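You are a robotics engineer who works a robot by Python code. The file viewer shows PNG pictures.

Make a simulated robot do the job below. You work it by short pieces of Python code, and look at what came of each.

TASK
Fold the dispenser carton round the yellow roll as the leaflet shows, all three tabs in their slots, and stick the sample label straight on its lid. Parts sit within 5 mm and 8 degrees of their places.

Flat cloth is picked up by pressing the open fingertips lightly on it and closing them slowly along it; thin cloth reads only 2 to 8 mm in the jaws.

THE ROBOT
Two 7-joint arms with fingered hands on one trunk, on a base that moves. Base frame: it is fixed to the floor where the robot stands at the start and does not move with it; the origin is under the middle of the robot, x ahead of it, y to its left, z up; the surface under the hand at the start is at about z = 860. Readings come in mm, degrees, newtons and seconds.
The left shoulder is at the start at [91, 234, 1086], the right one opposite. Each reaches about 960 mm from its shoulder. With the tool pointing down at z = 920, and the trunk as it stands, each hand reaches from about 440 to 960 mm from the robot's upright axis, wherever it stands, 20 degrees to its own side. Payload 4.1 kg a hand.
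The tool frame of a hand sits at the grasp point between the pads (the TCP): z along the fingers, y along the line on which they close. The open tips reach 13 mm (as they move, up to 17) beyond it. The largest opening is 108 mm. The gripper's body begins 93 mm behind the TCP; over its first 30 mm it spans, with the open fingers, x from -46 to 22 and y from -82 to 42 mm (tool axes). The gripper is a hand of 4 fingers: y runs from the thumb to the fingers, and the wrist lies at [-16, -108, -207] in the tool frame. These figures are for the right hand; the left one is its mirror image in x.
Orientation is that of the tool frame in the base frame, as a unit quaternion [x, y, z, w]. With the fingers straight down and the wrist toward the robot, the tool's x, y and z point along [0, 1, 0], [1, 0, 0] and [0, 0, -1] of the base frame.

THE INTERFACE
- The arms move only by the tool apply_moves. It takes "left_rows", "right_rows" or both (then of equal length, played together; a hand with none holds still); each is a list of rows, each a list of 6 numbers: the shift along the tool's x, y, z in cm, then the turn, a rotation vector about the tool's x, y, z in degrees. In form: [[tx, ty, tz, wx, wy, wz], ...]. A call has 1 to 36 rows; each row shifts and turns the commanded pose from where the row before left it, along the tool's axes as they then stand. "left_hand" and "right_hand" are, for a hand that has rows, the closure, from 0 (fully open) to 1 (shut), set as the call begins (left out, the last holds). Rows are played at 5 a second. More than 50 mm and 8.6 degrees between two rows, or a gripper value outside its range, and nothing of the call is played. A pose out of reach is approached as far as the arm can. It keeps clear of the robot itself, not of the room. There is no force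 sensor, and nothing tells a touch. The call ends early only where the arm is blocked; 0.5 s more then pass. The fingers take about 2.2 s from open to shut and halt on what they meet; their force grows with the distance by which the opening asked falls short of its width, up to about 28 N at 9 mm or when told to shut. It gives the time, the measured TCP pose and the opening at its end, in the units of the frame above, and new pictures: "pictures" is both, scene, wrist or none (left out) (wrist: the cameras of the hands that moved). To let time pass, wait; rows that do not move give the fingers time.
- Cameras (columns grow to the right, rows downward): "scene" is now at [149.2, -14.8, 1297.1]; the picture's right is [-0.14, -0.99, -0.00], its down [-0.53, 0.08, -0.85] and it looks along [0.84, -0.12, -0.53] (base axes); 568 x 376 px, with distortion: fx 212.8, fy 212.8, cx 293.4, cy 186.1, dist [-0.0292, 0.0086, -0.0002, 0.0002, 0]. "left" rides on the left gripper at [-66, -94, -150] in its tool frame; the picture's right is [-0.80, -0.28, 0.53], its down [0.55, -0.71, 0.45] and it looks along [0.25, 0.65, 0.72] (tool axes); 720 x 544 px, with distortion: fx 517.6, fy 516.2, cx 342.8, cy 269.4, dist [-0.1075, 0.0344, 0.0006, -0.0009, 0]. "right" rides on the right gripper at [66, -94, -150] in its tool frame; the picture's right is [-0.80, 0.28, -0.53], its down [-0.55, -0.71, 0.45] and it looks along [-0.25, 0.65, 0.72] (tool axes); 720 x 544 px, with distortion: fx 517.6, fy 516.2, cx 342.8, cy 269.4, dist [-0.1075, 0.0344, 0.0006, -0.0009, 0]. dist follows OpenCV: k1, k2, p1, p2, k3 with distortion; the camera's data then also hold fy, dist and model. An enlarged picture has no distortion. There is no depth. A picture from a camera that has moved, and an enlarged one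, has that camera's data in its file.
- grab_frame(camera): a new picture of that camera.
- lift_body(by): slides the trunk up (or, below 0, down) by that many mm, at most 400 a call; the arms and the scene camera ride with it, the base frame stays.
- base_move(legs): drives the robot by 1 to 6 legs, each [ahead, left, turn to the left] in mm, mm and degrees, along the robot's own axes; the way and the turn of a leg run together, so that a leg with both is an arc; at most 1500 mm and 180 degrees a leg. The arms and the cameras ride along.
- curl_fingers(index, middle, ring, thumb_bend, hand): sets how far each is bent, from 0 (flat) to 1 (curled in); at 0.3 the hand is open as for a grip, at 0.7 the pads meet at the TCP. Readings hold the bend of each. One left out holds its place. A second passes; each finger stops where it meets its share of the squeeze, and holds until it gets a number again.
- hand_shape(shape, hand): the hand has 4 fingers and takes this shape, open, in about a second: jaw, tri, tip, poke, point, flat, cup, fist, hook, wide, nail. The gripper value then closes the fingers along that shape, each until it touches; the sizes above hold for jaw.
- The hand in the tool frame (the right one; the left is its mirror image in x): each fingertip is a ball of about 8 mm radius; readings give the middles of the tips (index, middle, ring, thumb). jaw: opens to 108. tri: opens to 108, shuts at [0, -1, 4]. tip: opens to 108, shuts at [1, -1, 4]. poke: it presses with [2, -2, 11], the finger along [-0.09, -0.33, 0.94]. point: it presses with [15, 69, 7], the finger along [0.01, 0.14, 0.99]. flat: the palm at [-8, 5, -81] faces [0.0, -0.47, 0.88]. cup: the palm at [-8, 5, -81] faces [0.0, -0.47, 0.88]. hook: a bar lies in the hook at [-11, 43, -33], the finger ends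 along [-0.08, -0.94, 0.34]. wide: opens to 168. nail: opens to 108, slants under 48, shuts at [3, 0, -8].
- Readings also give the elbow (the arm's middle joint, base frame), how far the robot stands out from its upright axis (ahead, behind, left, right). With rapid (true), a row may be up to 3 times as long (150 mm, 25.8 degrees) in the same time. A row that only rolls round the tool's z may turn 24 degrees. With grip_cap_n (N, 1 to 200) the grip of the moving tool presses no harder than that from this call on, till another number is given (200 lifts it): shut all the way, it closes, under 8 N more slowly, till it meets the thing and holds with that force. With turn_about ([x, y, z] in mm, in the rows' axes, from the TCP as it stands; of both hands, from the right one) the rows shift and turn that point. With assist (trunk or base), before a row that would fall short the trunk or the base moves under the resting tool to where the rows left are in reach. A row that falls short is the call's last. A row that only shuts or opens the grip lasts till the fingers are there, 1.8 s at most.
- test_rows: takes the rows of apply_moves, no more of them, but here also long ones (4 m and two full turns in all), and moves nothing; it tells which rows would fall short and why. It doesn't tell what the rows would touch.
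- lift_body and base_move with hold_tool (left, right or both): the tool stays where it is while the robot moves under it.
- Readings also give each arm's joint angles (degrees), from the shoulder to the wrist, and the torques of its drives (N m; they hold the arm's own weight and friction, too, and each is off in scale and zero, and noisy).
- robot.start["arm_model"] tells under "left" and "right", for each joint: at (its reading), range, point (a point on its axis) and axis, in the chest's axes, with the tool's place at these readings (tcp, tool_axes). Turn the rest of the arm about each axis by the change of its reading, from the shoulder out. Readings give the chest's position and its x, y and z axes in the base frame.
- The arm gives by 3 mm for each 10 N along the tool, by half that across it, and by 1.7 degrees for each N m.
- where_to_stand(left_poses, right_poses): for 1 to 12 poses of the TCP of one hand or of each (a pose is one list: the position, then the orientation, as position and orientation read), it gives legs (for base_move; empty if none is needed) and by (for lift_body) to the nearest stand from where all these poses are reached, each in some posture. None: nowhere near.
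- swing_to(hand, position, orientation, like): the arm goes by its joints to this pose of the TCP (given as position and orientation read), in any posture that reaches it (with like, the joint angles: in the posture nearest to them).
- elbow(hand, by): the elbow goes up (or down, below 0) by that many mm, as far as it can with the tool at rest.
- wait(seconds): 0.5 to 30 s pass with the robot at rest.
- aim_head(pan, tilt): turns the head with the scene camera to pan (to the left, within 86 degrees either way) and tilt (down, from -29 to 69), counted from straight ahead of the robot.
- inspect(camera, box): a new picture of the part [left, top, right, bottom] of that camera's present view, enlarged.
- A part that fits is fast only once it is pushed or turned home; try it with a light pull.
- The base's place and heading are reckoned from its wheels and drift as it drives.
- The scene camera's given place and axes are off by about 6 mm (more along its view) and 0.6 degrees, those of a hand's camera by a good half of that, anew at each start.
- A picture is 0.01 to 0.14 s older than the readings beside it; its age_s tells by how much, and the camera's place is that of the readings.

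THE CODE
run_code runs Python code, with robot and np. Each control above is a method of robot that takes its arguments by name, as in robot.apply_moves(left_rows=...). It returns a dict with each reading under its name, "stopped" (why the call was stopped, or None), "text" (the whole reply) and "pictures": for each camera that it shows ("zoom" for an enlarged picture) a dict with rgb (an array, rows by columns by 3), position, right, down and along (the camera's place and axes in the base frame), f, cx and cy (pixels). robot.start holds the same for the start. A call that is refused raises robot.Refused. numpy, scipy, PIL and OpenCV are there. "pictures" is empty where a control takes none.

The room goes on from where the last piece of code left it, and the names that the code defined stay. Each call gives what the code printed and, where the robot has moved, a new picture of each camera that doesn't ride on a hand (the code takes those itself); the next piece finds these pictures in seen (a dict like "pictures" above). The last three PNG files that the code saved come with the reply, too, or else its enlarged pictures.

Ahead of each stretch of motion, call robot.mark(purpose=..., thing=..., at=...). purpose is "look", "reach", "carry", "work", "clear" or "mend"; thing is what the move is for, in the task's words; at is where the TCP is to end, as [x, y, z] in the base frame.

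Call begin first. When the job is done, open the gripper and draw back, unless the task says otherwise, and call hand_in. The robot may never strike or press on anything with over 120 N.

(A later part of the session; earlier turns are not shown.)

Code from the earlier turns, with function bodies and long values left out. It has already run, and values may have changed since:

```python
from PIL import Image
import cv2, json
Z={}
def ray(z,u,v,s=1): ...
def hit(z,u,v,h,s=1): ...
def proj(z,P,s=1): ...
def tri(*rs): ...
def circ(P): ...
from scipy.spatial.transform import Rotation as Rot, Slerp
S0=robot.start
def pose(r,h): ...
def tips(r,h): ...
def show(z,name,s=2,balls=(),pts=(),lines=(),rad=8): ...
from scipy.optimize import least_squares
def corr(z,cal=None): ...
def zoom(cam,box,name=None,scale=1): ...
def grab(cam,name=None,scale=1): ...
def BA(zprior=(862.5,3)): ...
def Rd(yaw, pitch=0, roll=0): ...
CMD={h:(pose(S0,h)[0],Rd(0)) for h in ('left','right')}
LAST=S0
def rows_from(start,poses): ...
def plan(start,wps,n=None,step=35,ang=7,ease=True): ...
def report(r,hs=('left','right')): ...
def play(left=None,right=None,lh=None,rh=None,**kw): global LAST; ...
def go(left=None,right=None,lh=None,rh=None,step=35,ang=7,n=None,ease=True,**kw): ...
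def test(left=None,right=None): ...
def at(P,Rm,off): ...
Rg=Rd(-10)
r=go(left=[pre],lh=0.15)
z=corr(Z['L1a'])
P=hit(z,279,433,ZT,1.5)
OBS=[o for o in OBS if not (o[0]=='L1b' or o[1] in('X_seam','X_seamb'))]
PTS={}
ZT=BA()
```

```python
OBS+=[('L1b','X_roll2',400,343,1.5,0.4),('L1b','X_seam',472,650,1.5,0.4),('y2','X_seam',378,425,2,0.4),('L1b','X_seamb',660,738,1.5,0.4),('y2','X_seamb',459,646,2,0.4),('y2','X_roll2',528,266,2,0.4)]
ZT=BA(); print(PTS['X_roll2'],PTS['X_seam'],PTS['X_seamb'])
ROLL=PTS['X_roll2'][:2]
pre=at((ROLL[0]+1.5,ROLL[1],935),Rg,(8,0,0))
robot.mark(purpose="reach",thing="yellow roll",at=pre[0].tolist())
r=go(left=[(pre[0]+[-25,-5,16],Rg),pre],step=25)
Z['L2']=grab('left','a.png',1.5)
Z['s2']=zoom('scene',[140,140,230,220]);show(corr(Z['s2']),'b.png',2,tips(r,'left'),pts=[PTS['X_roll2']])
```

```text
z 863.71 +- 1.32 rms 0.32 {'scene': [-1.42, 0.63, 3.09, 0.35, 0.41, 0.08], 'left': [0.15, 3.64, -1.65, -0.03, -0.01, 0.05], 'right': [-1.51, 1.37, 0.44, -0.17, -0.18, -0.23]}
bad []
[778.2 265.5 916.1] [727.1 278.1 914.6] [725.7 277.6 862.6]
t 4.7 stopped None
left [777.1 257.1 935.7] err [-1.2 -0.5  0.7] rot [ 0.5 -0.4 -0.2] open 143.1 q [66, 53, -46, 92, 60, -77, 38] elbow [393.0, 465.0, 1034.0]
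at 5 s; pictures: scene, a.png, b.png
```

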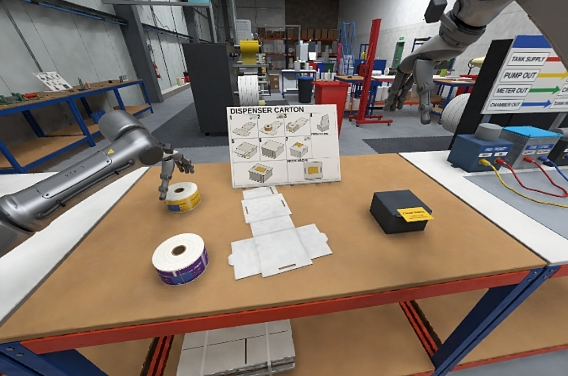

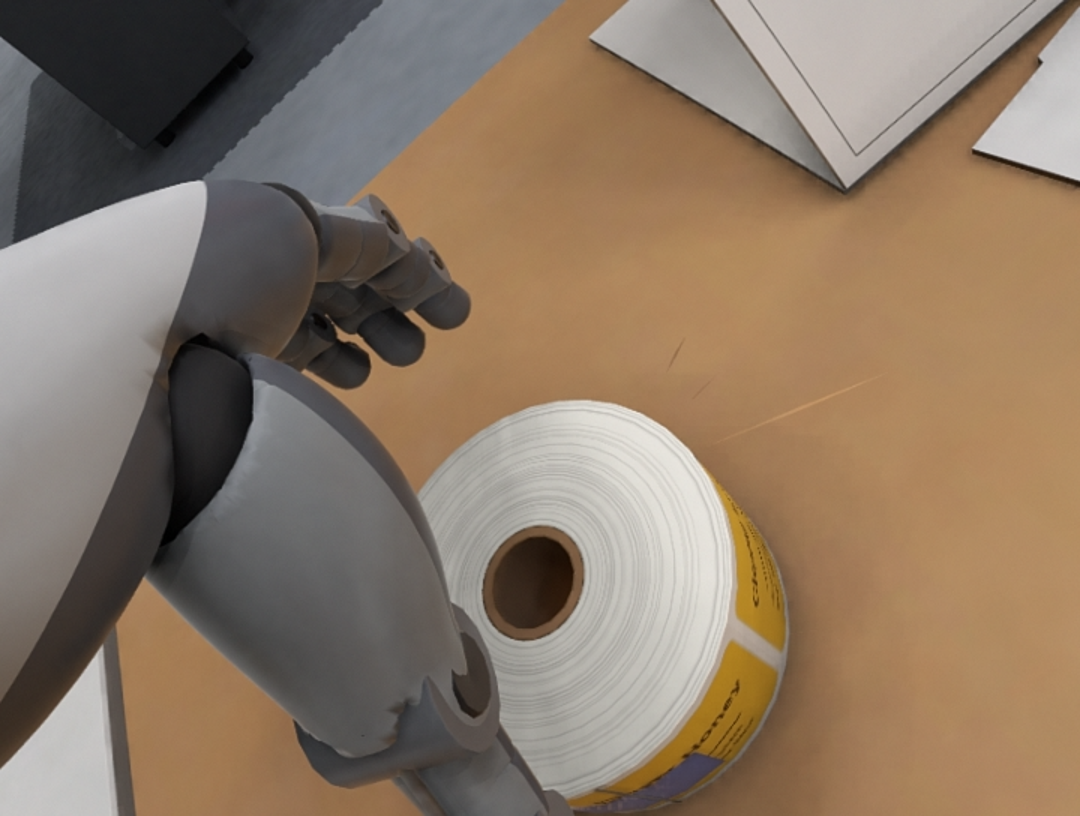

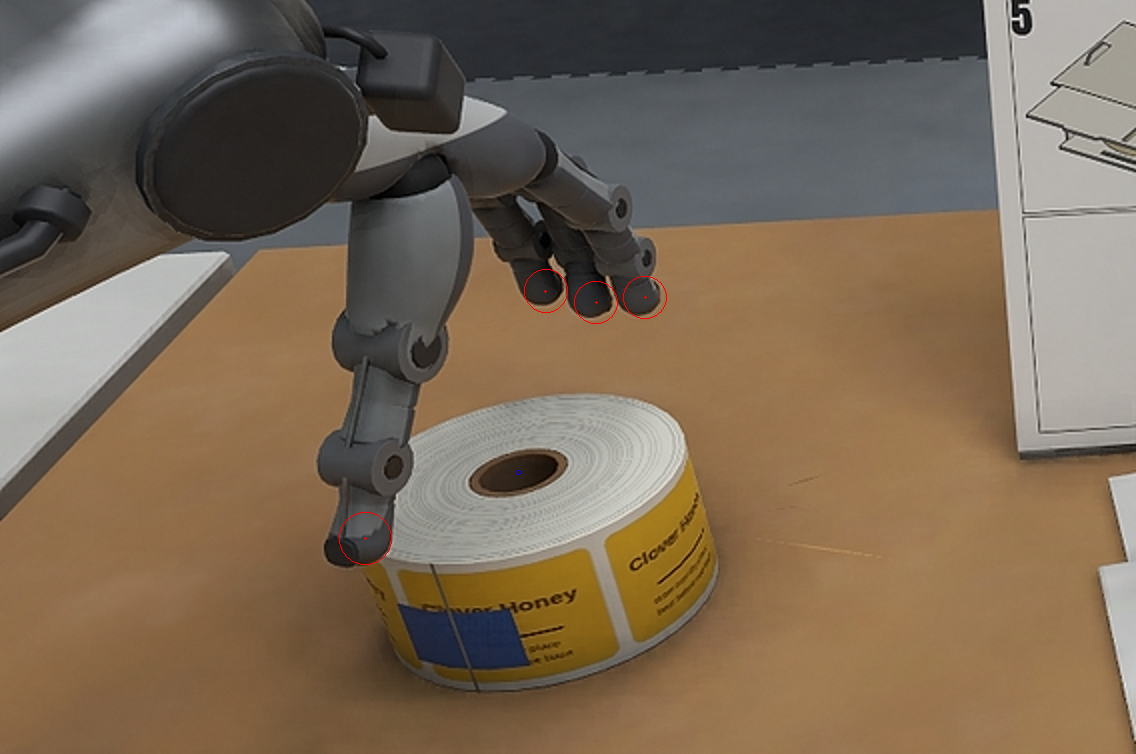

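```python
OBS+=[('L2','X_roll2',533,582,1.5,0.4),('L2','frFL',973,150,1.5,0.5),('L2','t2',1038,58,1.5,0.5)]
ZT=BA(); print(PTS['X_roll2'])
ROLL=PTS['X_roll2'][:2]
g=at((ROLL[0]+1.2,ROLL[1]+0.4,896),Rg,(8,0,0))
robot.mark(purpose="reach",thing="yellow roll",at=g[0].tolist())
r=go(left=[g],step=15)
r=play(left=[g],lh=1.0,grip_cap_n=22)
print(r['left_fingertips'],r['left_bend'])
Z['L3']=grab('left','a.png',1.5)
Z['s3']=zoom('scene',[140,150,230,220]);show(corr(Z['s3']),'b.png',2,tips(r,'left'),pts=[PTS['X_roll2']])
```

```text
z 864.29 +- 1.22 rms 0.33 {'scene': [-1.69, 0.41, 3.11, 0.33, 0.44, 0.08], 'left': [-0.12, 3.53, -1.77, -0.06, 0.06, 0.08], 'right': [-1.72, 1.41, 0.3, -0.19, -0.21, -0.24]}
bad []
[777.6 265.  916.5]
t 5.8 stopped None
left [776.  257.7 895.7] err [-1.5  0.2 -0.3] rot [ 0.3 -0.2 -0.2] open 143.1 q [63, 52, -47, 93, 57, -74, 39] elbow [387.0, 467.0, 1012.0]
t 8.1 stopped None
left [775.  257.5 898.4] err [-2.5 -0.   2.4] rot [ 0.4 -0.3 -0.3] open 99.8 q [63, 53, -47, 93, 57, -74, 39] elbow [388.0, 467.0, 1012.0]
[[-10.2, 61.1, 3.8], [10.3, 56.1, 4.4], [26.5, 54.5, 0.4], [7.8, -62.8, 1.0]] [0.3, 0.34, 0.36, 0.34]
at 8 s; pictures: scene, a.png, b.png
```

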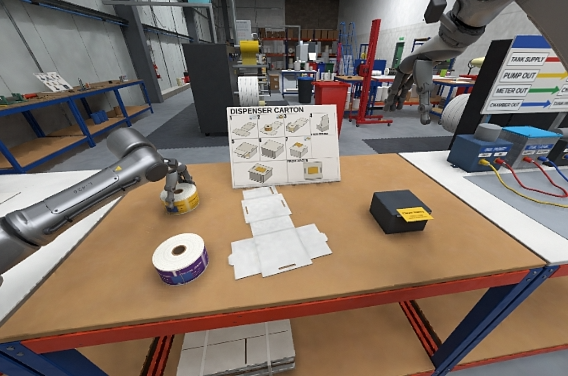

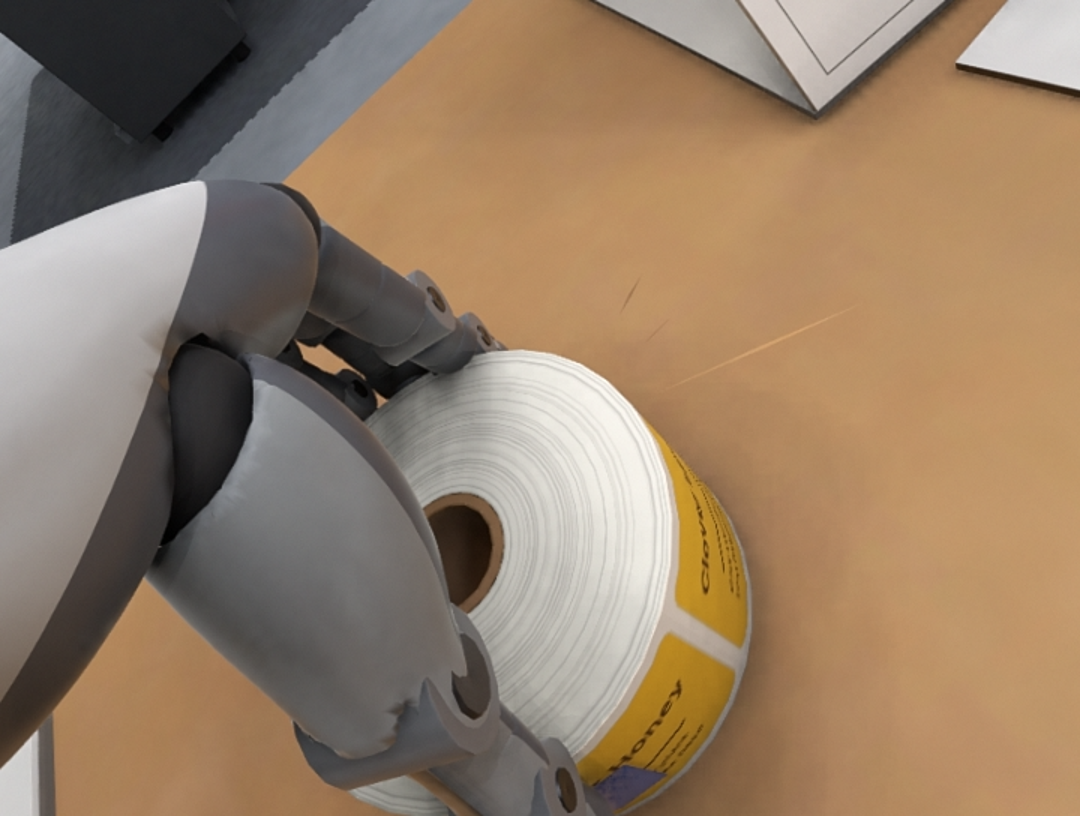

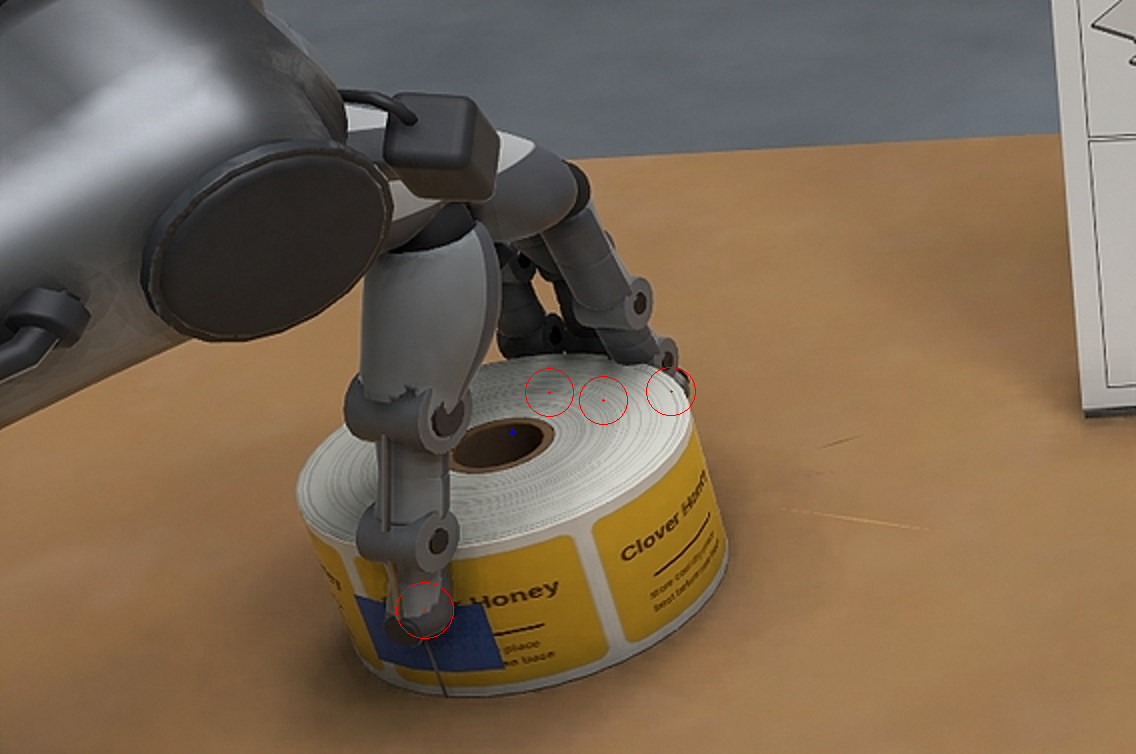

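```python
def cframe():
    pairs=[('baseFL','baseFR'),('baseBL','baseBR'),('lidNL','lidNR'),('lidFL','lidFR'),('frFL','frFR'),('LsF','RsF'),('LsB','RsB')]
    M=np.array([(PTS[a]+PTS[b])/2 for a,b in pairs])[:,:2];c=M.mean(0);u=np.linalg.svd(M-c)[2][0];u*=np.sign(u[0])
    o=(PTS['baseBL']+PTS['baseBR'])[:2]/2;o=c+u*((o-c)@u)
    return o,np.degrees(np.arctan2(u[1],u[0]))
O,TH=cframe();print(O,TH)
def toC(P): a=np.radians(TH);d=np.array(P)[...,:2]-O;return np.stack([d@[np.cos(a),np.sin(a)],d@[-np.sin(a),np.cos(a)]],-1)
def W(u,v,z): a=np.radians(TH);return np.array([O[0]+u*np.cos(a)-v*np.sin(a),O[1]+u*np.sin(a)+v*np.cos(a),z])
print({k:np.round(toC(v),1).tolist() for k,v in PTS.items() if not k.startswith('X_')})
Rp=Rd(-30)
hov=at(W(-61,0,915),Rp,(8,-5,0))
robot.mark(purpose="carry",thing="yellow roll",at=hov[0].tolist())
r=go(left=[(g[0]+[-3,-3,40],Rg),(np.array([700,130,965]),Rd(-18)),(hov[0]+[12,18,25],Rd(-29)),hov],step=30)
print(r['left_fingertips'],r['left_bend'])
Z['L4']=grab('left','a.png',1.5)
Z['s4']=zoom('scene',[215,190,345,290],'b.png',2)
```

```text
[595.6 -28.7] 9.787935696768526
{'LsB': [-1.7, 120.5], 'LsF': [-118.6, 120.7], 'LsFi': [-119.1, 61.0], 'Lt1': [-42.3, 120.8], 'Lt2': [-41.6, 124.6], 'Lt3': [-49.0, 131.7], 'Lt4': [-71.0, 131.8], 'Lt5': [-78.1, 124.7], 'Lt6': [-78.0, 120.8], 'RsB': [-2.1, -120.9], 'RsF': [-119.0, -120.7], 'RsFi': [-119.2, -61.3], 'Rt1': [-41.7, -121.0], 'Rt2': [-42.7, -125.1], 'Rt3': [-50.3, -132.0], 'Rt4': [-71.5, -131.6], 'Rt5': [-78.7, -125.7], 'Rt6': [-78.7, -121.3], 'baseBL': [0.3, 61.0], 'baseBR': [-0.3, -61.5], 'baseFL': [-132.0, 61.1], 'baseFR': [-132.4, -60.7], 'bkL': [60.9, 60.8], 'bkR': [60.1, -60.9], 'frFL': [244.0, 60.6], 'frFR': [242.4, -60.8], 'frNL': [184.7, 61.0], 'frNR': [184.8, -60.8], 'lidFL': [184.5, 72.0],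 'lidFR': [184.1, -71.6], 'lidNL': [61.4, 71.8], 'lidNR': [59.9, -71.5], 's1': [-119.1, 20.8], 's2': [-119.3, -21.2], 's3': [-124.6, -21.1], 's4': [-124.7, 20.9], 'sl1': [143.1, 63.1], 'sl2': [143.0, 58.4], 'sl3': [103.1, 58.5], 'sl4': [103.3, 63.2], 'sr1': [142.5, -58.5], 'sr2': [142.7, -63.0], 'sr3': [103.1, -63.2], 'sr4': [103.1, -58.5], 't1': [244.1, 19.7], 't2': [247.2, 17.8], 't3': [247.1, -18.0], 't4': [243.9, -20.3]}
t 12.4 stopped None
left [532.1 -49.3 915.7] err [-3.7 -0.8  0.7] rot [ 0.1  0.1 -0.4] open 101.7 q [71, 32, -58, 130, 50, -95, 70] elbow [448.0, 340.0, 998.0]
[[-8.4, 61.0, 3.9], [9.0, 56.2, 5.8], [27.4, 54.2, 0.2], [8.6, -63.9, 1.0]] [0.29, 0.34, 0.36, 0.34]
at 12 s; pictures: scene, a.png, b.png
```

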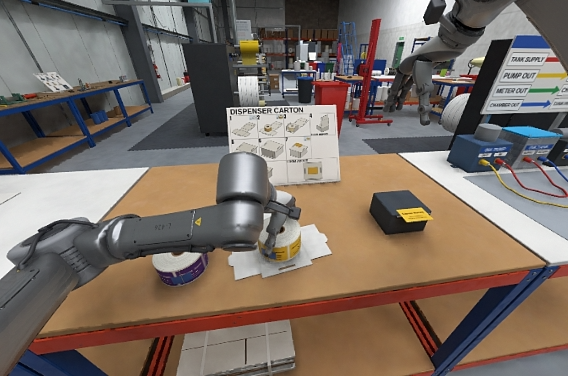

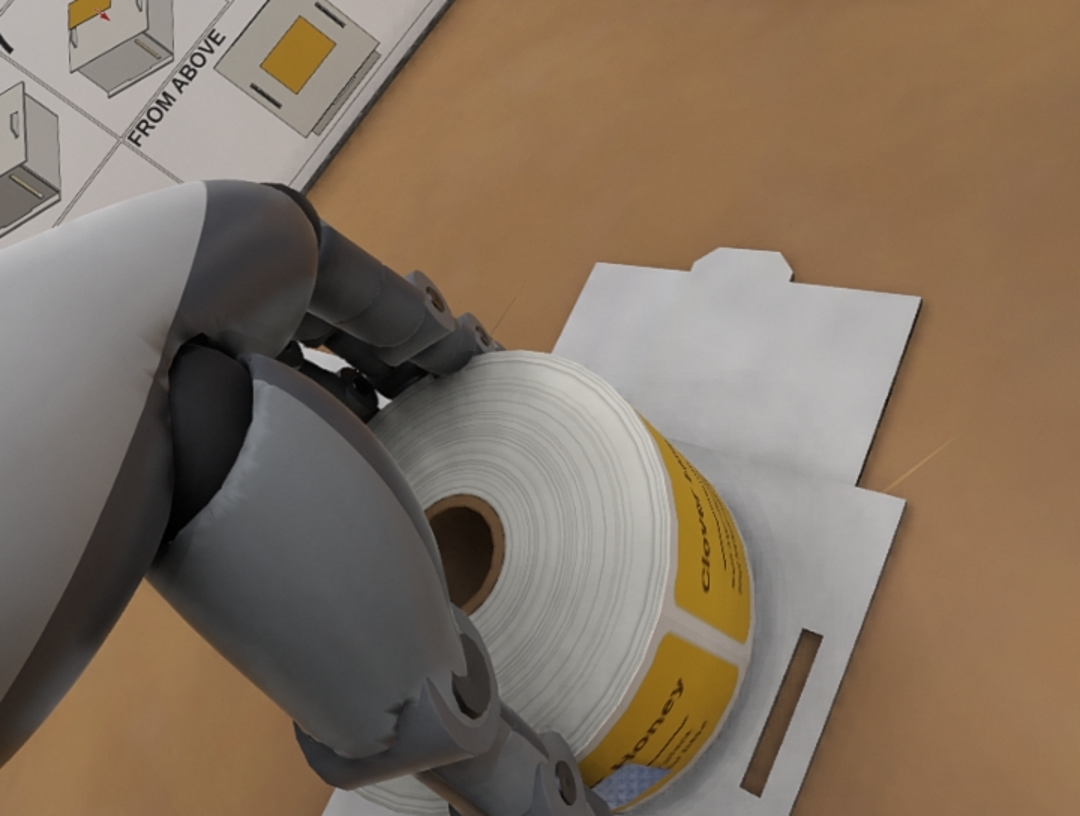

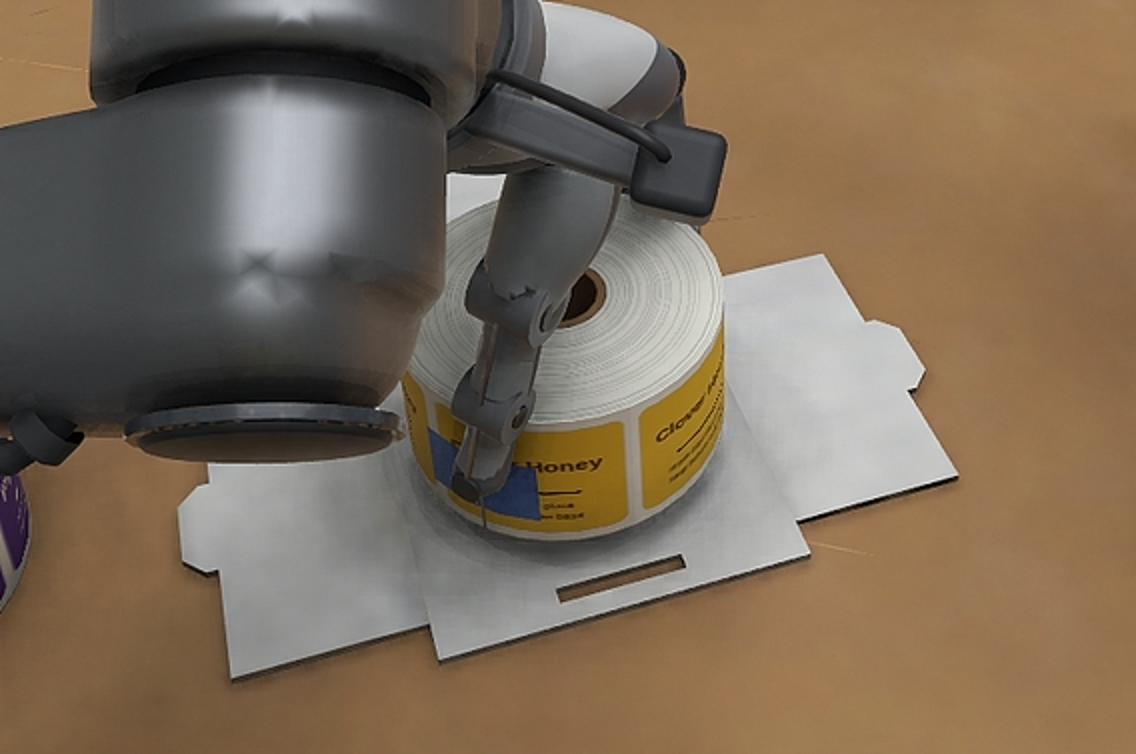

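```python
for k,p in {'RsB':(596,263),'RsF':(921,296),'RsFi':(856,486),'baseFR':(906,499),'Rt1':(690,270),'Rt2':(695,261),'Rt3':(720,247),'Rt4':(781,252),'Rt5':(794,273),'Rt6':(790,282),'s2':(803,629),'s3':(823,635),'s4':(760,797),'s1':(739,786)}.items(): OBS.append(('L4',k,*p,1.5,0.35))
for k,p in {'RsB':(823,253),'RsF':(959,477),'RsFi':(797,520),'baseFR':(810,554),'baseFL':(439,659),'LsF':(231,678),'LsFi':(428,624),'s1':(555,590),'s2':(681,554),'s3':(686,567),'s4':(560,603)}.items(): OBS.append(('s4',k,*p,2,0.4))
ZT=BA();O,TH=cframe();print(O,TH)
def edge_refine(z,P,N,w=6):
    # P: 3D points, N: 3D points slightly outward; returns refined pixel positions (scale 1)
    g=cv2.GaussianBlur(z['rgb'].astype(np.float32),(0,0),0.8);a=proj(z,P);b=proj(z,N);out=[]
    for p,q in zip(a,b):
        n=(q-p)/np.linalg.norm(q-p);s=np.arange(-w,w+.01,.25);xy=(p+s[:,None]*n).astype(np.float32)
        v=cv2.remap(g,xy[None,:,0],xy[None,:,1],cv2.INTER_LINEAR)[0];d=np.linalg.norm(np.gradient(v,axis=0),axis=1);i=d.argmax();out.append((*xy[i],d[i]))
    return np.array(out)
zl,zs=corr(Z['L4']),corr(Z['s4'])
pl=[(520,350),(570,361),(620,395),(655,450),(672,520),(668,590),(645,670),(600,740),(410,385)]
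ps=[(712,245),(723,290),(708,345),(660,390),(600,415),(550,421),(440,400),(410,370),(470,215)]
def f(x):
    return np.r_[[np.linalg.norm(hit(zl,*p,x[2],1.5)[:2]-x[:2])-x[3] for p in pl],[np.linalg.norm(hit(zs,*p,x[2],2)[:2]-x[:2])-x[3] for p in ps]]
s=least_squares(f,[535,-39,934,55],loss='soft_l1');print(s.x,s.fun,toC(s.x[:2]))
a=np.linspace(0,2*np.pi,60);C=lambda x,z:np.c_[x[0]+x[3]*np.cos(a),x[1]+x[3]*np.sin(a),0*a+z]
show(zl,'a.png',1.5,lines=[C(s.x,s.x[2]),C(s.x,s.x[2]-53)]);show(zs,'b.png',2,lines=[C(s.x,s.x[2]),C(s.x,s.x[2]-53)])
rollnow=s.x.copy()
```

```text
z 863.04 +- 0.98 rms 0.41 {'scene': [-1.31, -0.07, 2.48, 0.25, 0.43, 0.04], 'left': [-0.87, 3.88, -0.24, -0.07, 0.17, 0.07], 'right': [-1.58, 1.39, 0.78, -0.19, -0.19, -0.27]}
bad []
[596.2 -28.9] 9.851956973603013
[532.2 -36.7 935.1  54.2] [ 0.5  0.1 -0.1 -0.3 -0.1 -0.2  0.2  0.1  0.1  1.6 -0.2 -0.4 -0.5 -0.1 -0.2  1.8  0.3 -4.6] [-64.4   3.2]
at 12 s; pictures: a.png, b.png
```

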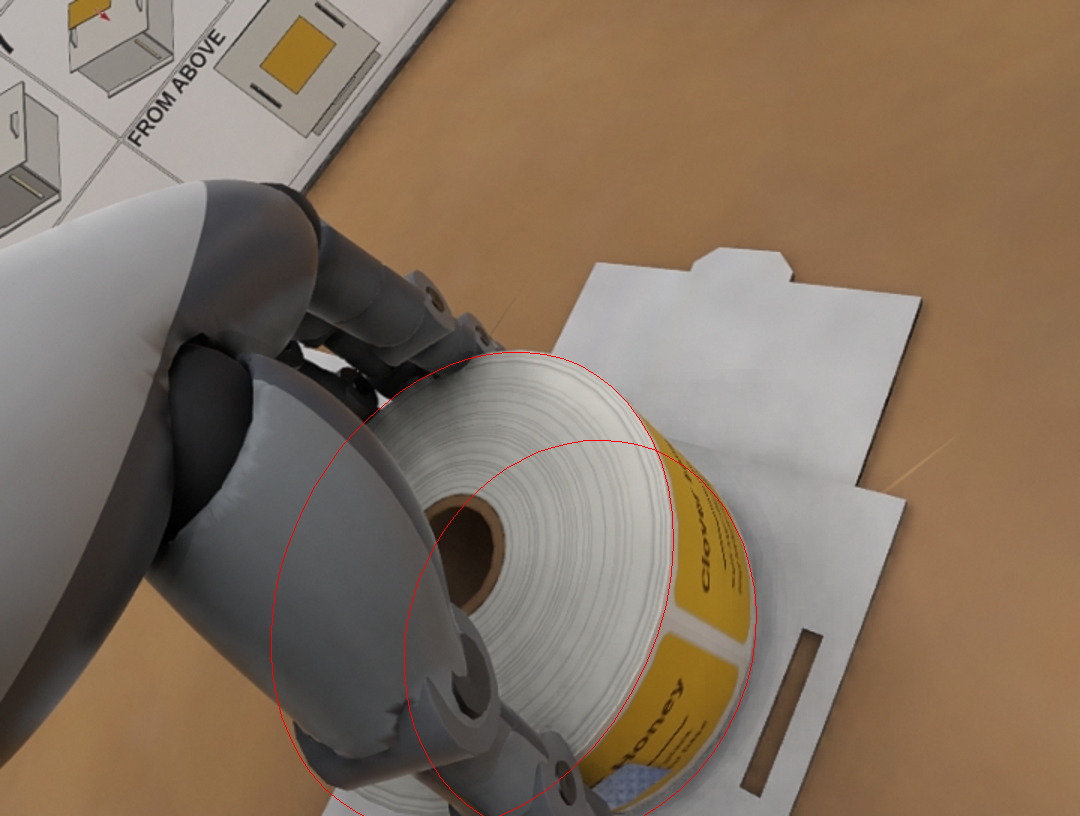

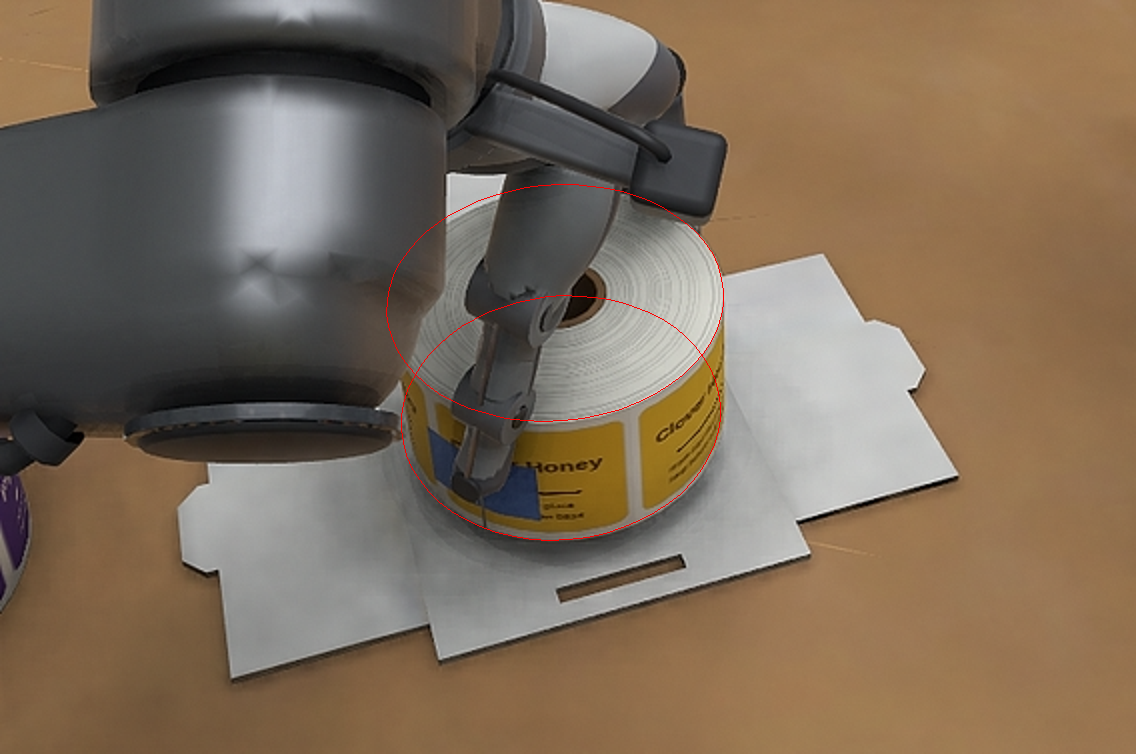

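```python
d=W(-60.5,0,0)-np.r_[rollnow[:2],0]
tg=CMD['left'][0]+d+[0,0,-20.5]
robot.mark(purpose="carry",thing="yellow roll",at=tg.tolist())
r=go(left=[(tg+[0,0,9],Rp),(tg,Rp)],step=7)
Z['L5']=grab('left');Z['s5']=zoom('scene',[215,190,345,290])
def ring(x,y,z,r=54.2): a=np.linspace(0,2*np.pi,60);return np.c_[x+r*np.cos(a),y+r*np.sin(a),0*a+z]
c=W(-60.5,0,0);Ls=[ring(c[0],c[1],ZT+52),ring(c[0],c[1],ZT)]
show(corr(Z['L5']),'a.png',1.5,lines=Ls,pts=[v for k,v in PTS.items()]);show(corr(Z['s5']),'b.png',2,lines=Ls,pts=[v for k,v in PTS.items()])
```

```text
t 13.7 stopped None
left [537.6 -52.3 901.7] err [-2.6 -1.3  7.2] rot [ 0.4  0.2 -0.2] open 101.6 q [70, 32, -59, 128, 48, -94, 69] elbow [451.0, 338.0, 991.0]
at 14 s; pictures: scene, a.png, b.png
```

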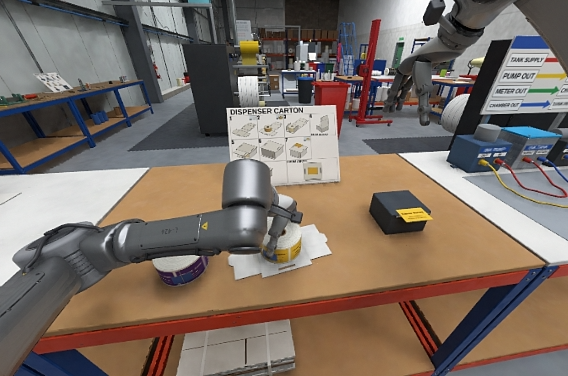

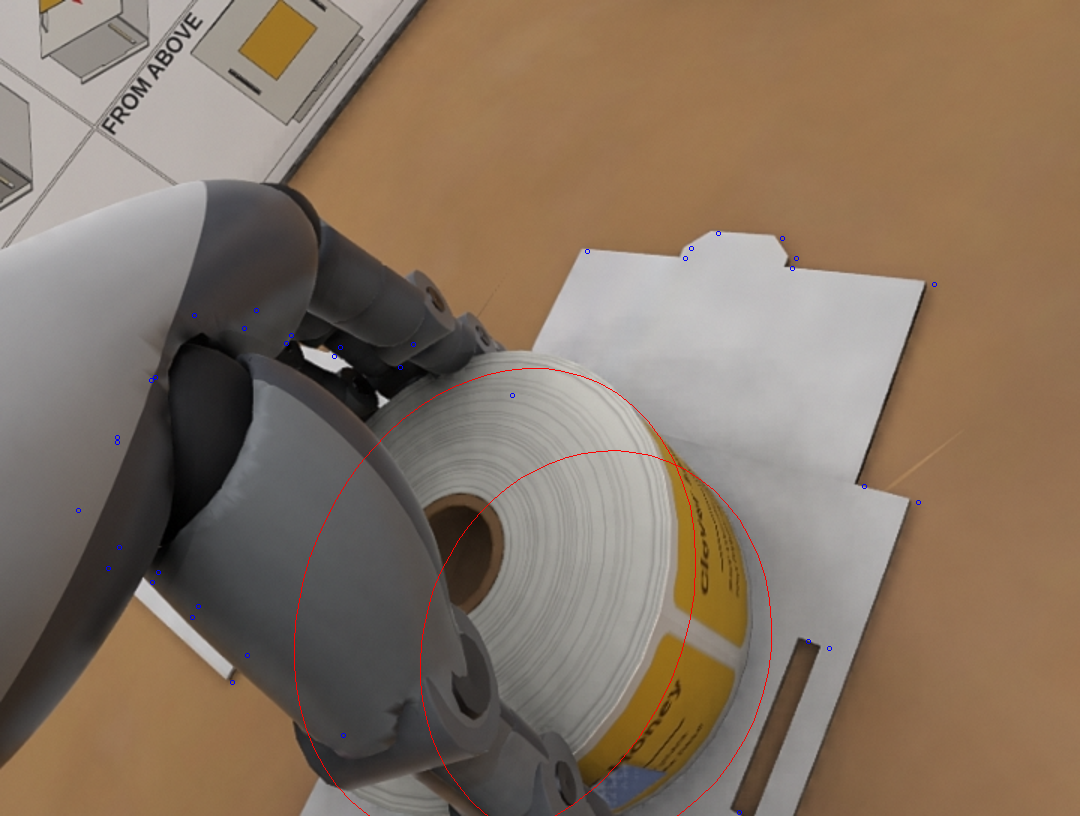

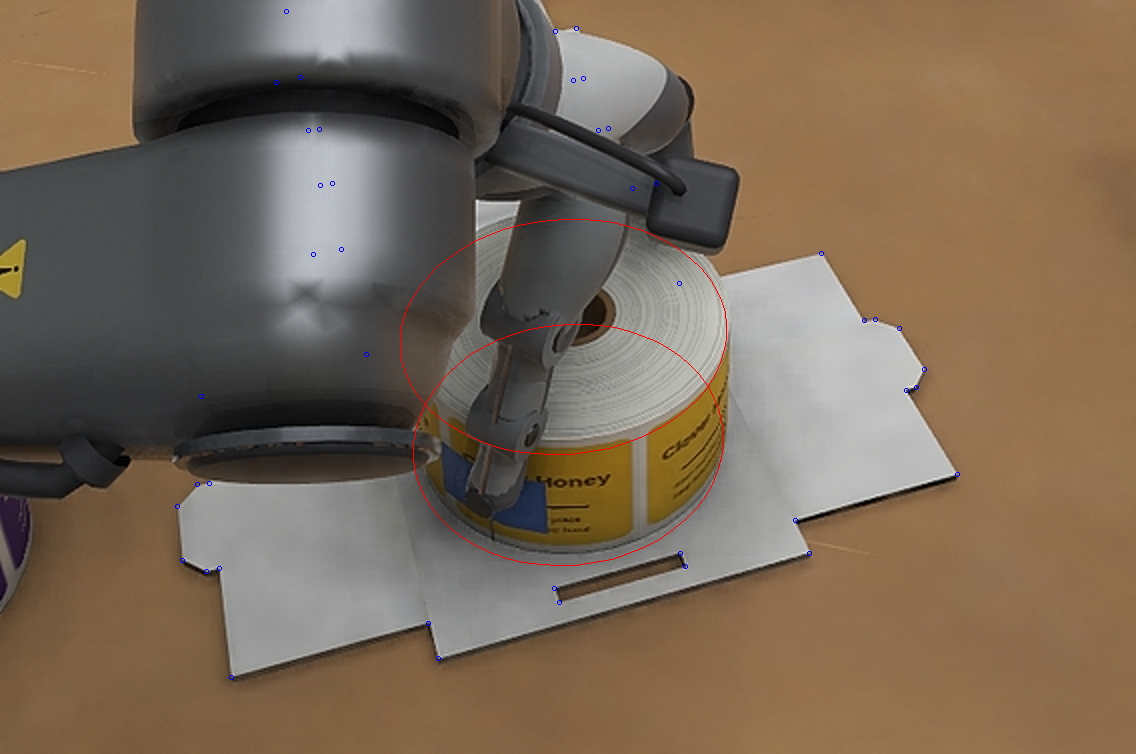

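```python
Z['s5b']=zoom('scene',[255,235,315,280],'a.png',2)
Z['L5b']=zoom('left',[340,300,660,544],'b.png',1.5)
print(r['text'])
```

```text
time_s: 13.7
left_position: [537.6, -52.3, 901.7]
left_orientation: [0.865, 0.501, 0.0, -0.004]
left_opening: 101.6
left_shape: wide
left_bend: [0.29, 0.34, 0.36, 0.34]
left_fingertips: [[-8.4, 61.0, 3.9], [9.0, 56.2, 5.8], [27.1, 53.5, 1.0], [8.6, -63.9, 1.0]]
left_joint angles: [69.6, 31.8, -59.1, 127.9, 47.8, -94.2, 69.3]
left_joint torques: [14.1, 5.91, 6.44, 0.25, -0.19, -0.45, 0.21]
left_elbow: [450.9, 337.5, 991.2]
right_position: [593.4, -333.0, 1183.9]
right_orientation: [0.707, 0.708, 0.0, -0.001]
right_opening: 107.8
right_shape: jaw
right_bend: [0.3, 0.3, 0.3, 0.3]
right_fingertips: [[8.4, 61.7, 4.1], [-9.5, 62.3, 4.2], [-27.7, 61.6, 0.2], [-7.0, -61.2, 1.9]]
right_joint angles: [82.6, 74.9, -30.0, 88.8, -100.5, 103.1, -150.8]
right_joint torques: [20.53, 7.68, 6.75, -0.82, 0.39, -0.53, 0.39]
right_elbow: [309.2, -533.1, 1177.7]
left joints allow a turn about the tool's z of: [240.0, -100.0]
trunk travel left (down, up): [-575.0, 365.0]
robot x, y, heading: [2.4, 2.2, -0.2]
stands out: [675.0, 289.0, 407.0, 616.0]
chest position: [3.3, -1.5, 1067.3]
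chest axes: [[1.0, 0.0, -0.0032], [0.0, 1.0, 0.0013], [0.0032, -0.0013, 1.0]]
head pan, tilt: [-8.3, 32.0]
at 14 s; pictures: a.png, b.png
```

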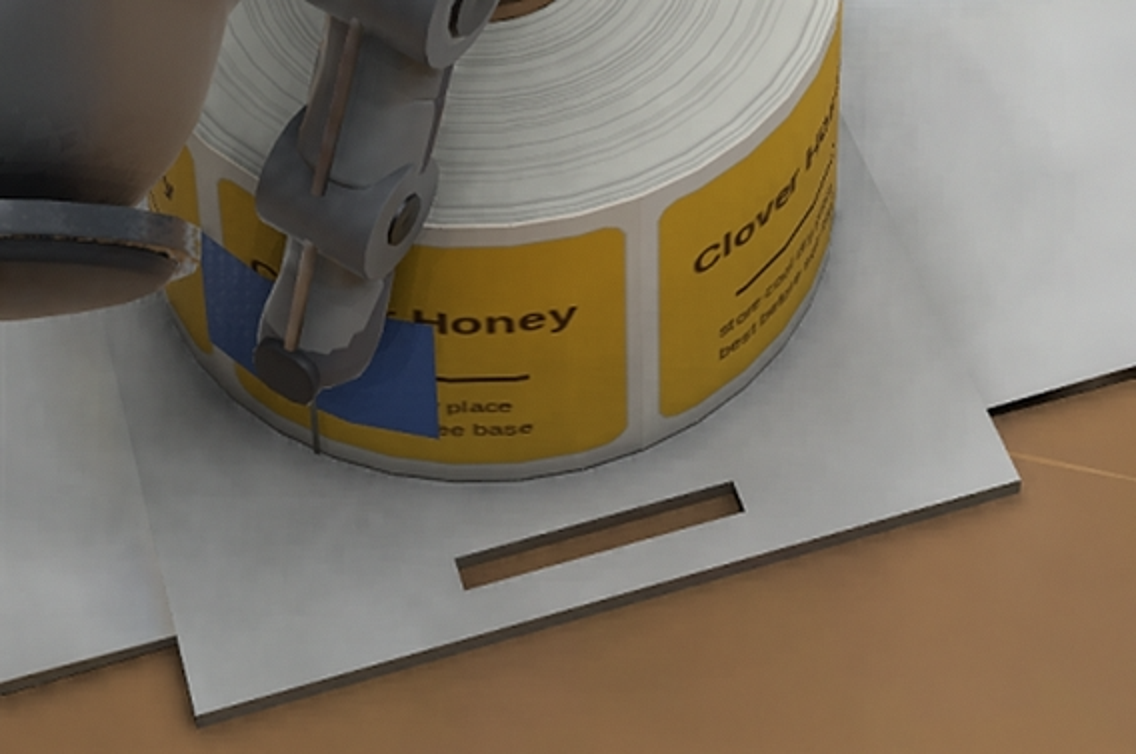

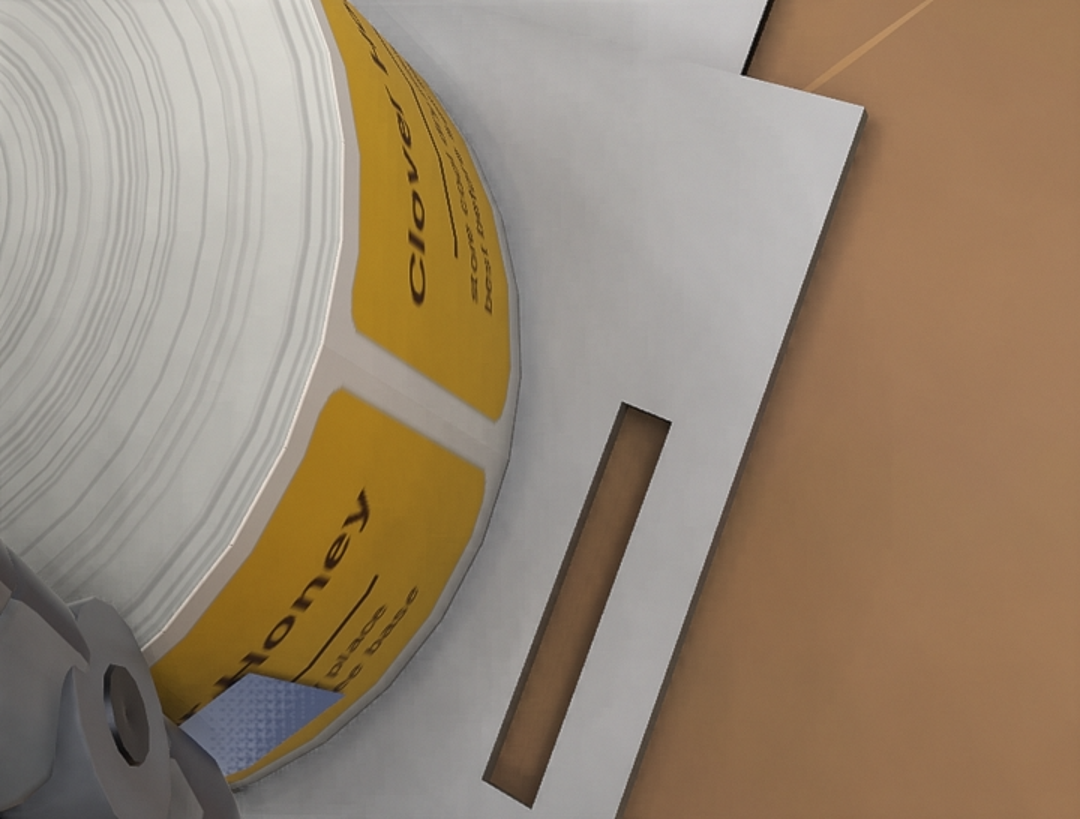

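```python
o5={'RsFi':(742,75),'baseFR':(864,106),'s2':(621,402),'s3':(671,421),'s4':(531,808),'s1':(482,779)}
for k,p in o5.items(): OBS.append(('L5b',k,*p,1.5,0.25))
for k,p in {'RsB':(582,249),'RsF':(925,281)}.items(): OBS.append(('L5',k,*p,1.5,0.4))
o6={'RsFi':(988,409),'baseFR':(1020,480),'baseFL':(196,717),'LsFi':(177,635),'s1':(455,558),'s2':(734,481),'s3':(745,512),'s4':(465,590)}
for k,p in o6.items(): OBS.append(('s5b',k,*p,2,0.3))
# the roll's foot lay on the table (3 mm under the board's top)
ZT=BA();O,TH=cframe();print(O,TH)
for nm,oo,pp,s in (('L5b',o5,[(400,55),(470,150),(510,255),(521,370),(507,480),(462,588),(388,687),(300,757),(240,785)],1.5),('s5b',o6,[(170,310),(230,400),(316,455),(400,475),(490,482),(600,467),(700,425),(780,355),(826,280)],2)):
    z=corr(Z[nm]);d=np.mean([toC(hit(z,*p,ZT,s))-toC(PTS[k]) for k,p in oo.items()],0)
    Q=np.array([toC(hit(z,*p,ZT,s))-d for p in pp]);print(nm,d,circ(Q),least_squares(lambda x:np.linalg.norm(Q-x,axis=1)-54.3,[-60,0]).x)
print(PTS['X_roll2'],PTS['X_seam'],PTS['X_seamb'])
```

```text
z 863.91 +- 0.99 rms 0.42 {'scene': [-0.95, -0.13, 2.9, 0.28, 0.39, 0.01], 'left': [-0.07, 3.9, -0.95, -0.07, 0.11, 0.03], 'right': [-1.66, 1.35, 0.63, -0.17, -0.21, -0.28]}
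bad []
[595.8 -29. ] 9.89391208125297
L5b [1.3 0. ] (array([-57.2,  -2.5]), np.float64(53.54864892604423)) [-56.3  -2.4]
s5b [ 0.  -0.1] (array([-56.6,  -2.7]), np.float64(54.26898459770099)) [-56.6  -2.7]
[777.7 265.  915.8] [726.8 277.6 914.2] [725.5 277.2 862.2]
at 14 s; pictures: none, as the robot has not moved
```

```python
d=W(-60.5,0,0)-W(-56.5,-2.6,0);p0=CMD['left'][0].copy();p0[2]=0
robot.mark(purpose="carry",thing="yellow roll",at=(p0+d+[0,0,900]).tolist())
r=play(left=[(p0+[0,0,903.5],Rp),(p0+d*0.6+[0,0,904.5],Rp),(p0+d+[0,0,904],Rp),(p0+d+[0,0,902],Rp),(p0+d+[0,0,899.8],Rp)])
Z['s6']=zoom('scene',[255,235,315,280]);Z['L6']=zoom('left',[340,300,660,544])
c=W(-60.5,0,0);Ls=[ring(c[0],c[1],ZT)]
show(corr(Z['s6']),'a.png',2,lines=Ls,pts=[v for k,v in PTS.items()]);show(corr(Z['L6']),'b.png',1.5,lines=Ls,pts=[v for k,v in PTS.items()])
```

```text
t 15.2 stopped None
left [533.9 -50.5 902.2] err [-1.9 -1.4  2.4] rot [ 0.3  0.2 -0.3] open 101.6 q [69, 32, -59, 129, 48, -95, 70] elbow [449.0, 338.0, 992.0]
at 15 s; pictures: scene, a.png, b.png
```

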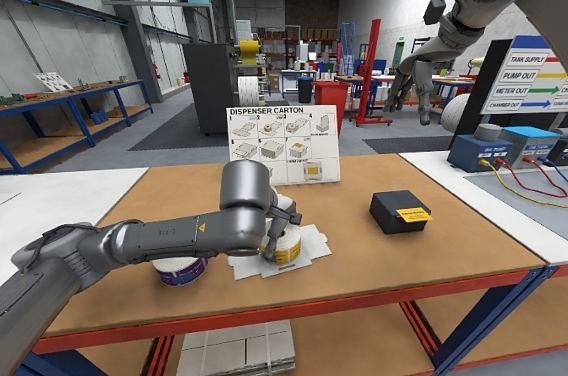

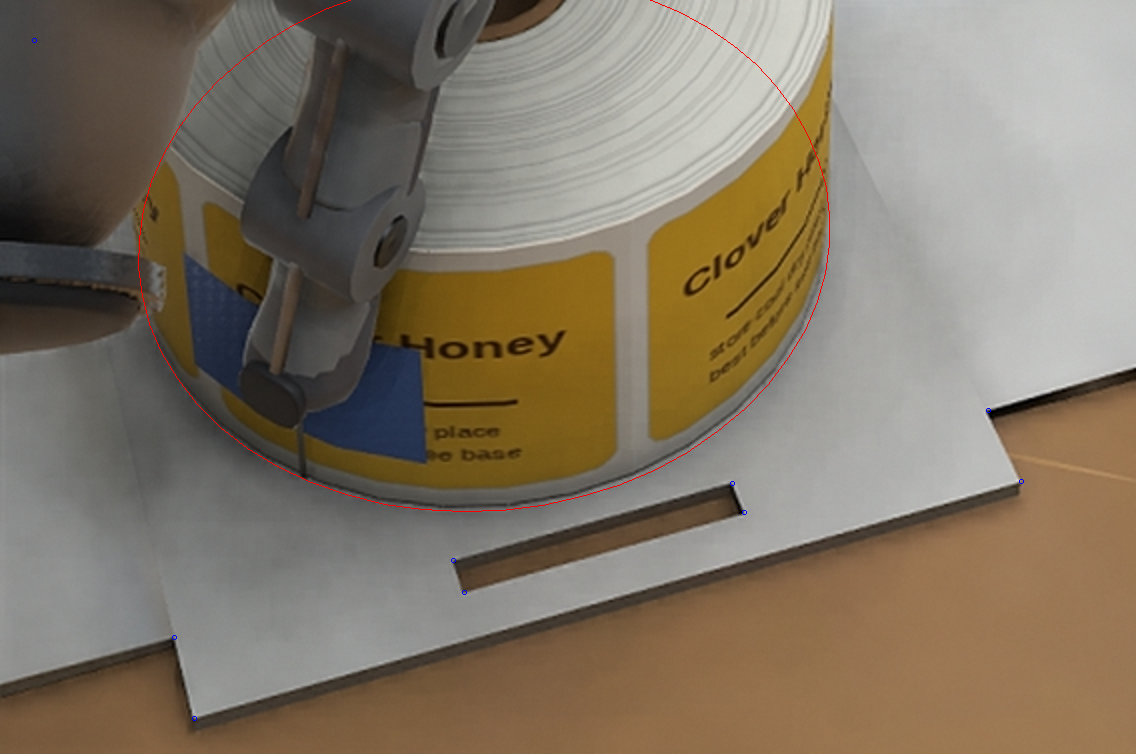

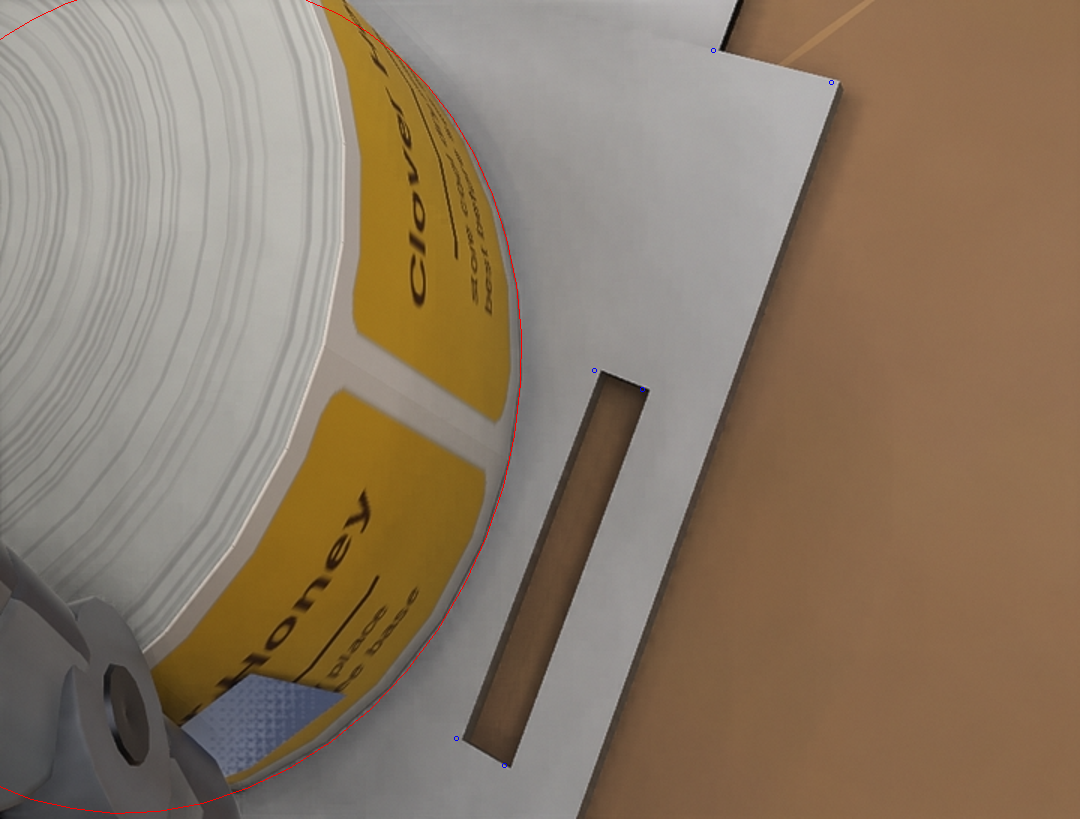

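```python
AM=S0['arm_model']
def fk(h,q,r=None):
    r=r or LAST;m=AM[h];Rm=np.eye(3);t=np.zeros(3);pts=[]
    for i in range(7):
        a=np.array(m['axis'][i]);a/=np.linalg.norm(a);p=np.array(m['point'][i]);pts.append(Rm@p+t)
        Q=Rot.from_rotvec(a*np.radians(q[i]-m['at'][i])).as_matrix();t=t+Rm@(p-Q@p);Rm=Rm@Q
    C=np.array(r['chest axes']).T;c=np.array(r['chest position'])
    return c+C@(Rm@np.array(m['tcp'])+t),C@Rm@np.array(m['tool_axes']).T,c+np.array(pts)@C.T
def ik(h,p,Rm,q0,w=0.02,elb=None):
    rg=np.array(AM[h]['range'])
    def f(q):
        a,b,pts=fk(h,q);e=[] if elb is None else [(pts[3][2]-elb)*0.2]
        return np.r_[a-p,np.degrees(Rot.from_matrix(Rm.T@b).as_rotvec())*3,(q-q0)*w,e]
    s=least_squares(f,np.clip(q0,rg[:,0]+1,rg[:,1]-1),bounds=(rg[:,0],rg[:,1]));return s.x,np.linalg.norm(s.fun[:6]),fk(h,s.x)[2][3]
print(fk('left',LAST['left_joint angles'])[0],pose(LAST,'left')[0])
print('purple',hit(corr(Z['rolls']),495,452,915,2),toC(hit(corr(Z['rolls']),495,452,915,2)))
for y in (-80,-60): print(ik('left',W(-100,115,875),Rd(y),np.array(LAST['left_joint angles'])))
for y in (100,80): print(ik('right',W(-100,-115,875),Rd(y),np.array([60,50,-50,100,-50,80,-20.])),ik('right',W(-100,-115,875),Rd(y),np.array([60,50,-50,100,50,-80,20.])))
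p0=CMD['left'][0].copy()
tgt=(W(-75,105,950),Rd(TH-90))
robot.mark(purpose="clear",thing="yellow roll",at=tgt[0].tolist())
r=play(left=[(p0+[0,0,1.5],Rp)],lh=0.18)
print(r['left_fingertips'])
```

```text
[530.  -48.5 904.7] [533.9 -50.5 902.2]
purple [516.1 192.7 915. ] [-40.5 232.1]
(array([ 51.6,  50.2, -40. , 136. ,  80.4, -75.9,   6.6]), np.float64(0.018864334656668175), array([362.2, 474.9, 953.2]))
(array([ 54.7,  54. , -48.9, 141.8,  64.3, -73.7,  33.2]), np.float64(0.012914003625435332), array([361.3, 487.1, 977.9]))
(array([ 75.6,  69.2, -79. , 101.4, -53.2,  58.9, 114.5]), np.float64(0.02990411554516681), array([ 344.4, -522.2, 1110.3])) (array([ 47.2,  53.1, -27.4, 121.3, 102.2, -86.8, -30.6]), np.float64(0.013650074467455222), array([ 338.7, -498.7,  949.9]))
(array([ 73.8,  73.1, -76.3, 107.8, -63.9,  49.1, 139.1]), np.float64(0.045007023939809966), array([ 323.3, -539.1, 1113.9])) (array([ 46. ,  59.4, -31.5, 128.9,  91.6, -75.3,  -9.9]), np.float64(0.011614159389782691), array([ 316.1, -526.4,  968.6]))
t 15.9 stopped None
left [533.7 -50.5 902.4] err [-2.1 -1.4  1.1] rot [ 0.5  0.1 -0.3] open 107.8 q [69, 32, -59, 129, 48, -95, 70] elbow [449.0, 338.0, 992.0]
[[-8.7, 63.0, 2.8], [9.6, 58.3, 4.9], [27.7, 56.7, 0.4], [8.3, -68.9, -1.6]]
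at 16 s; pictures: scene
```

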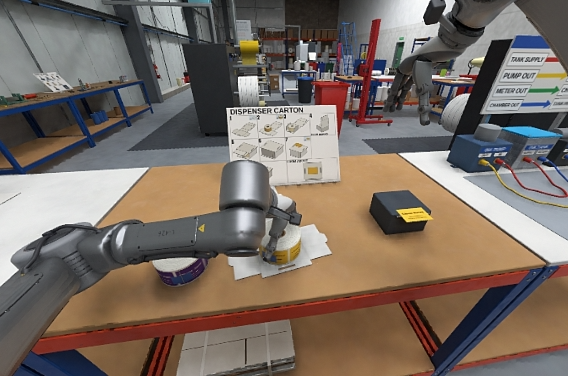

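```python
z=grab('left','a.png',1)
r=robot.grab_frame(camera='scene');print(r['text'][:600])
```

```text
taken
at 16 s; pictures: a.png
```

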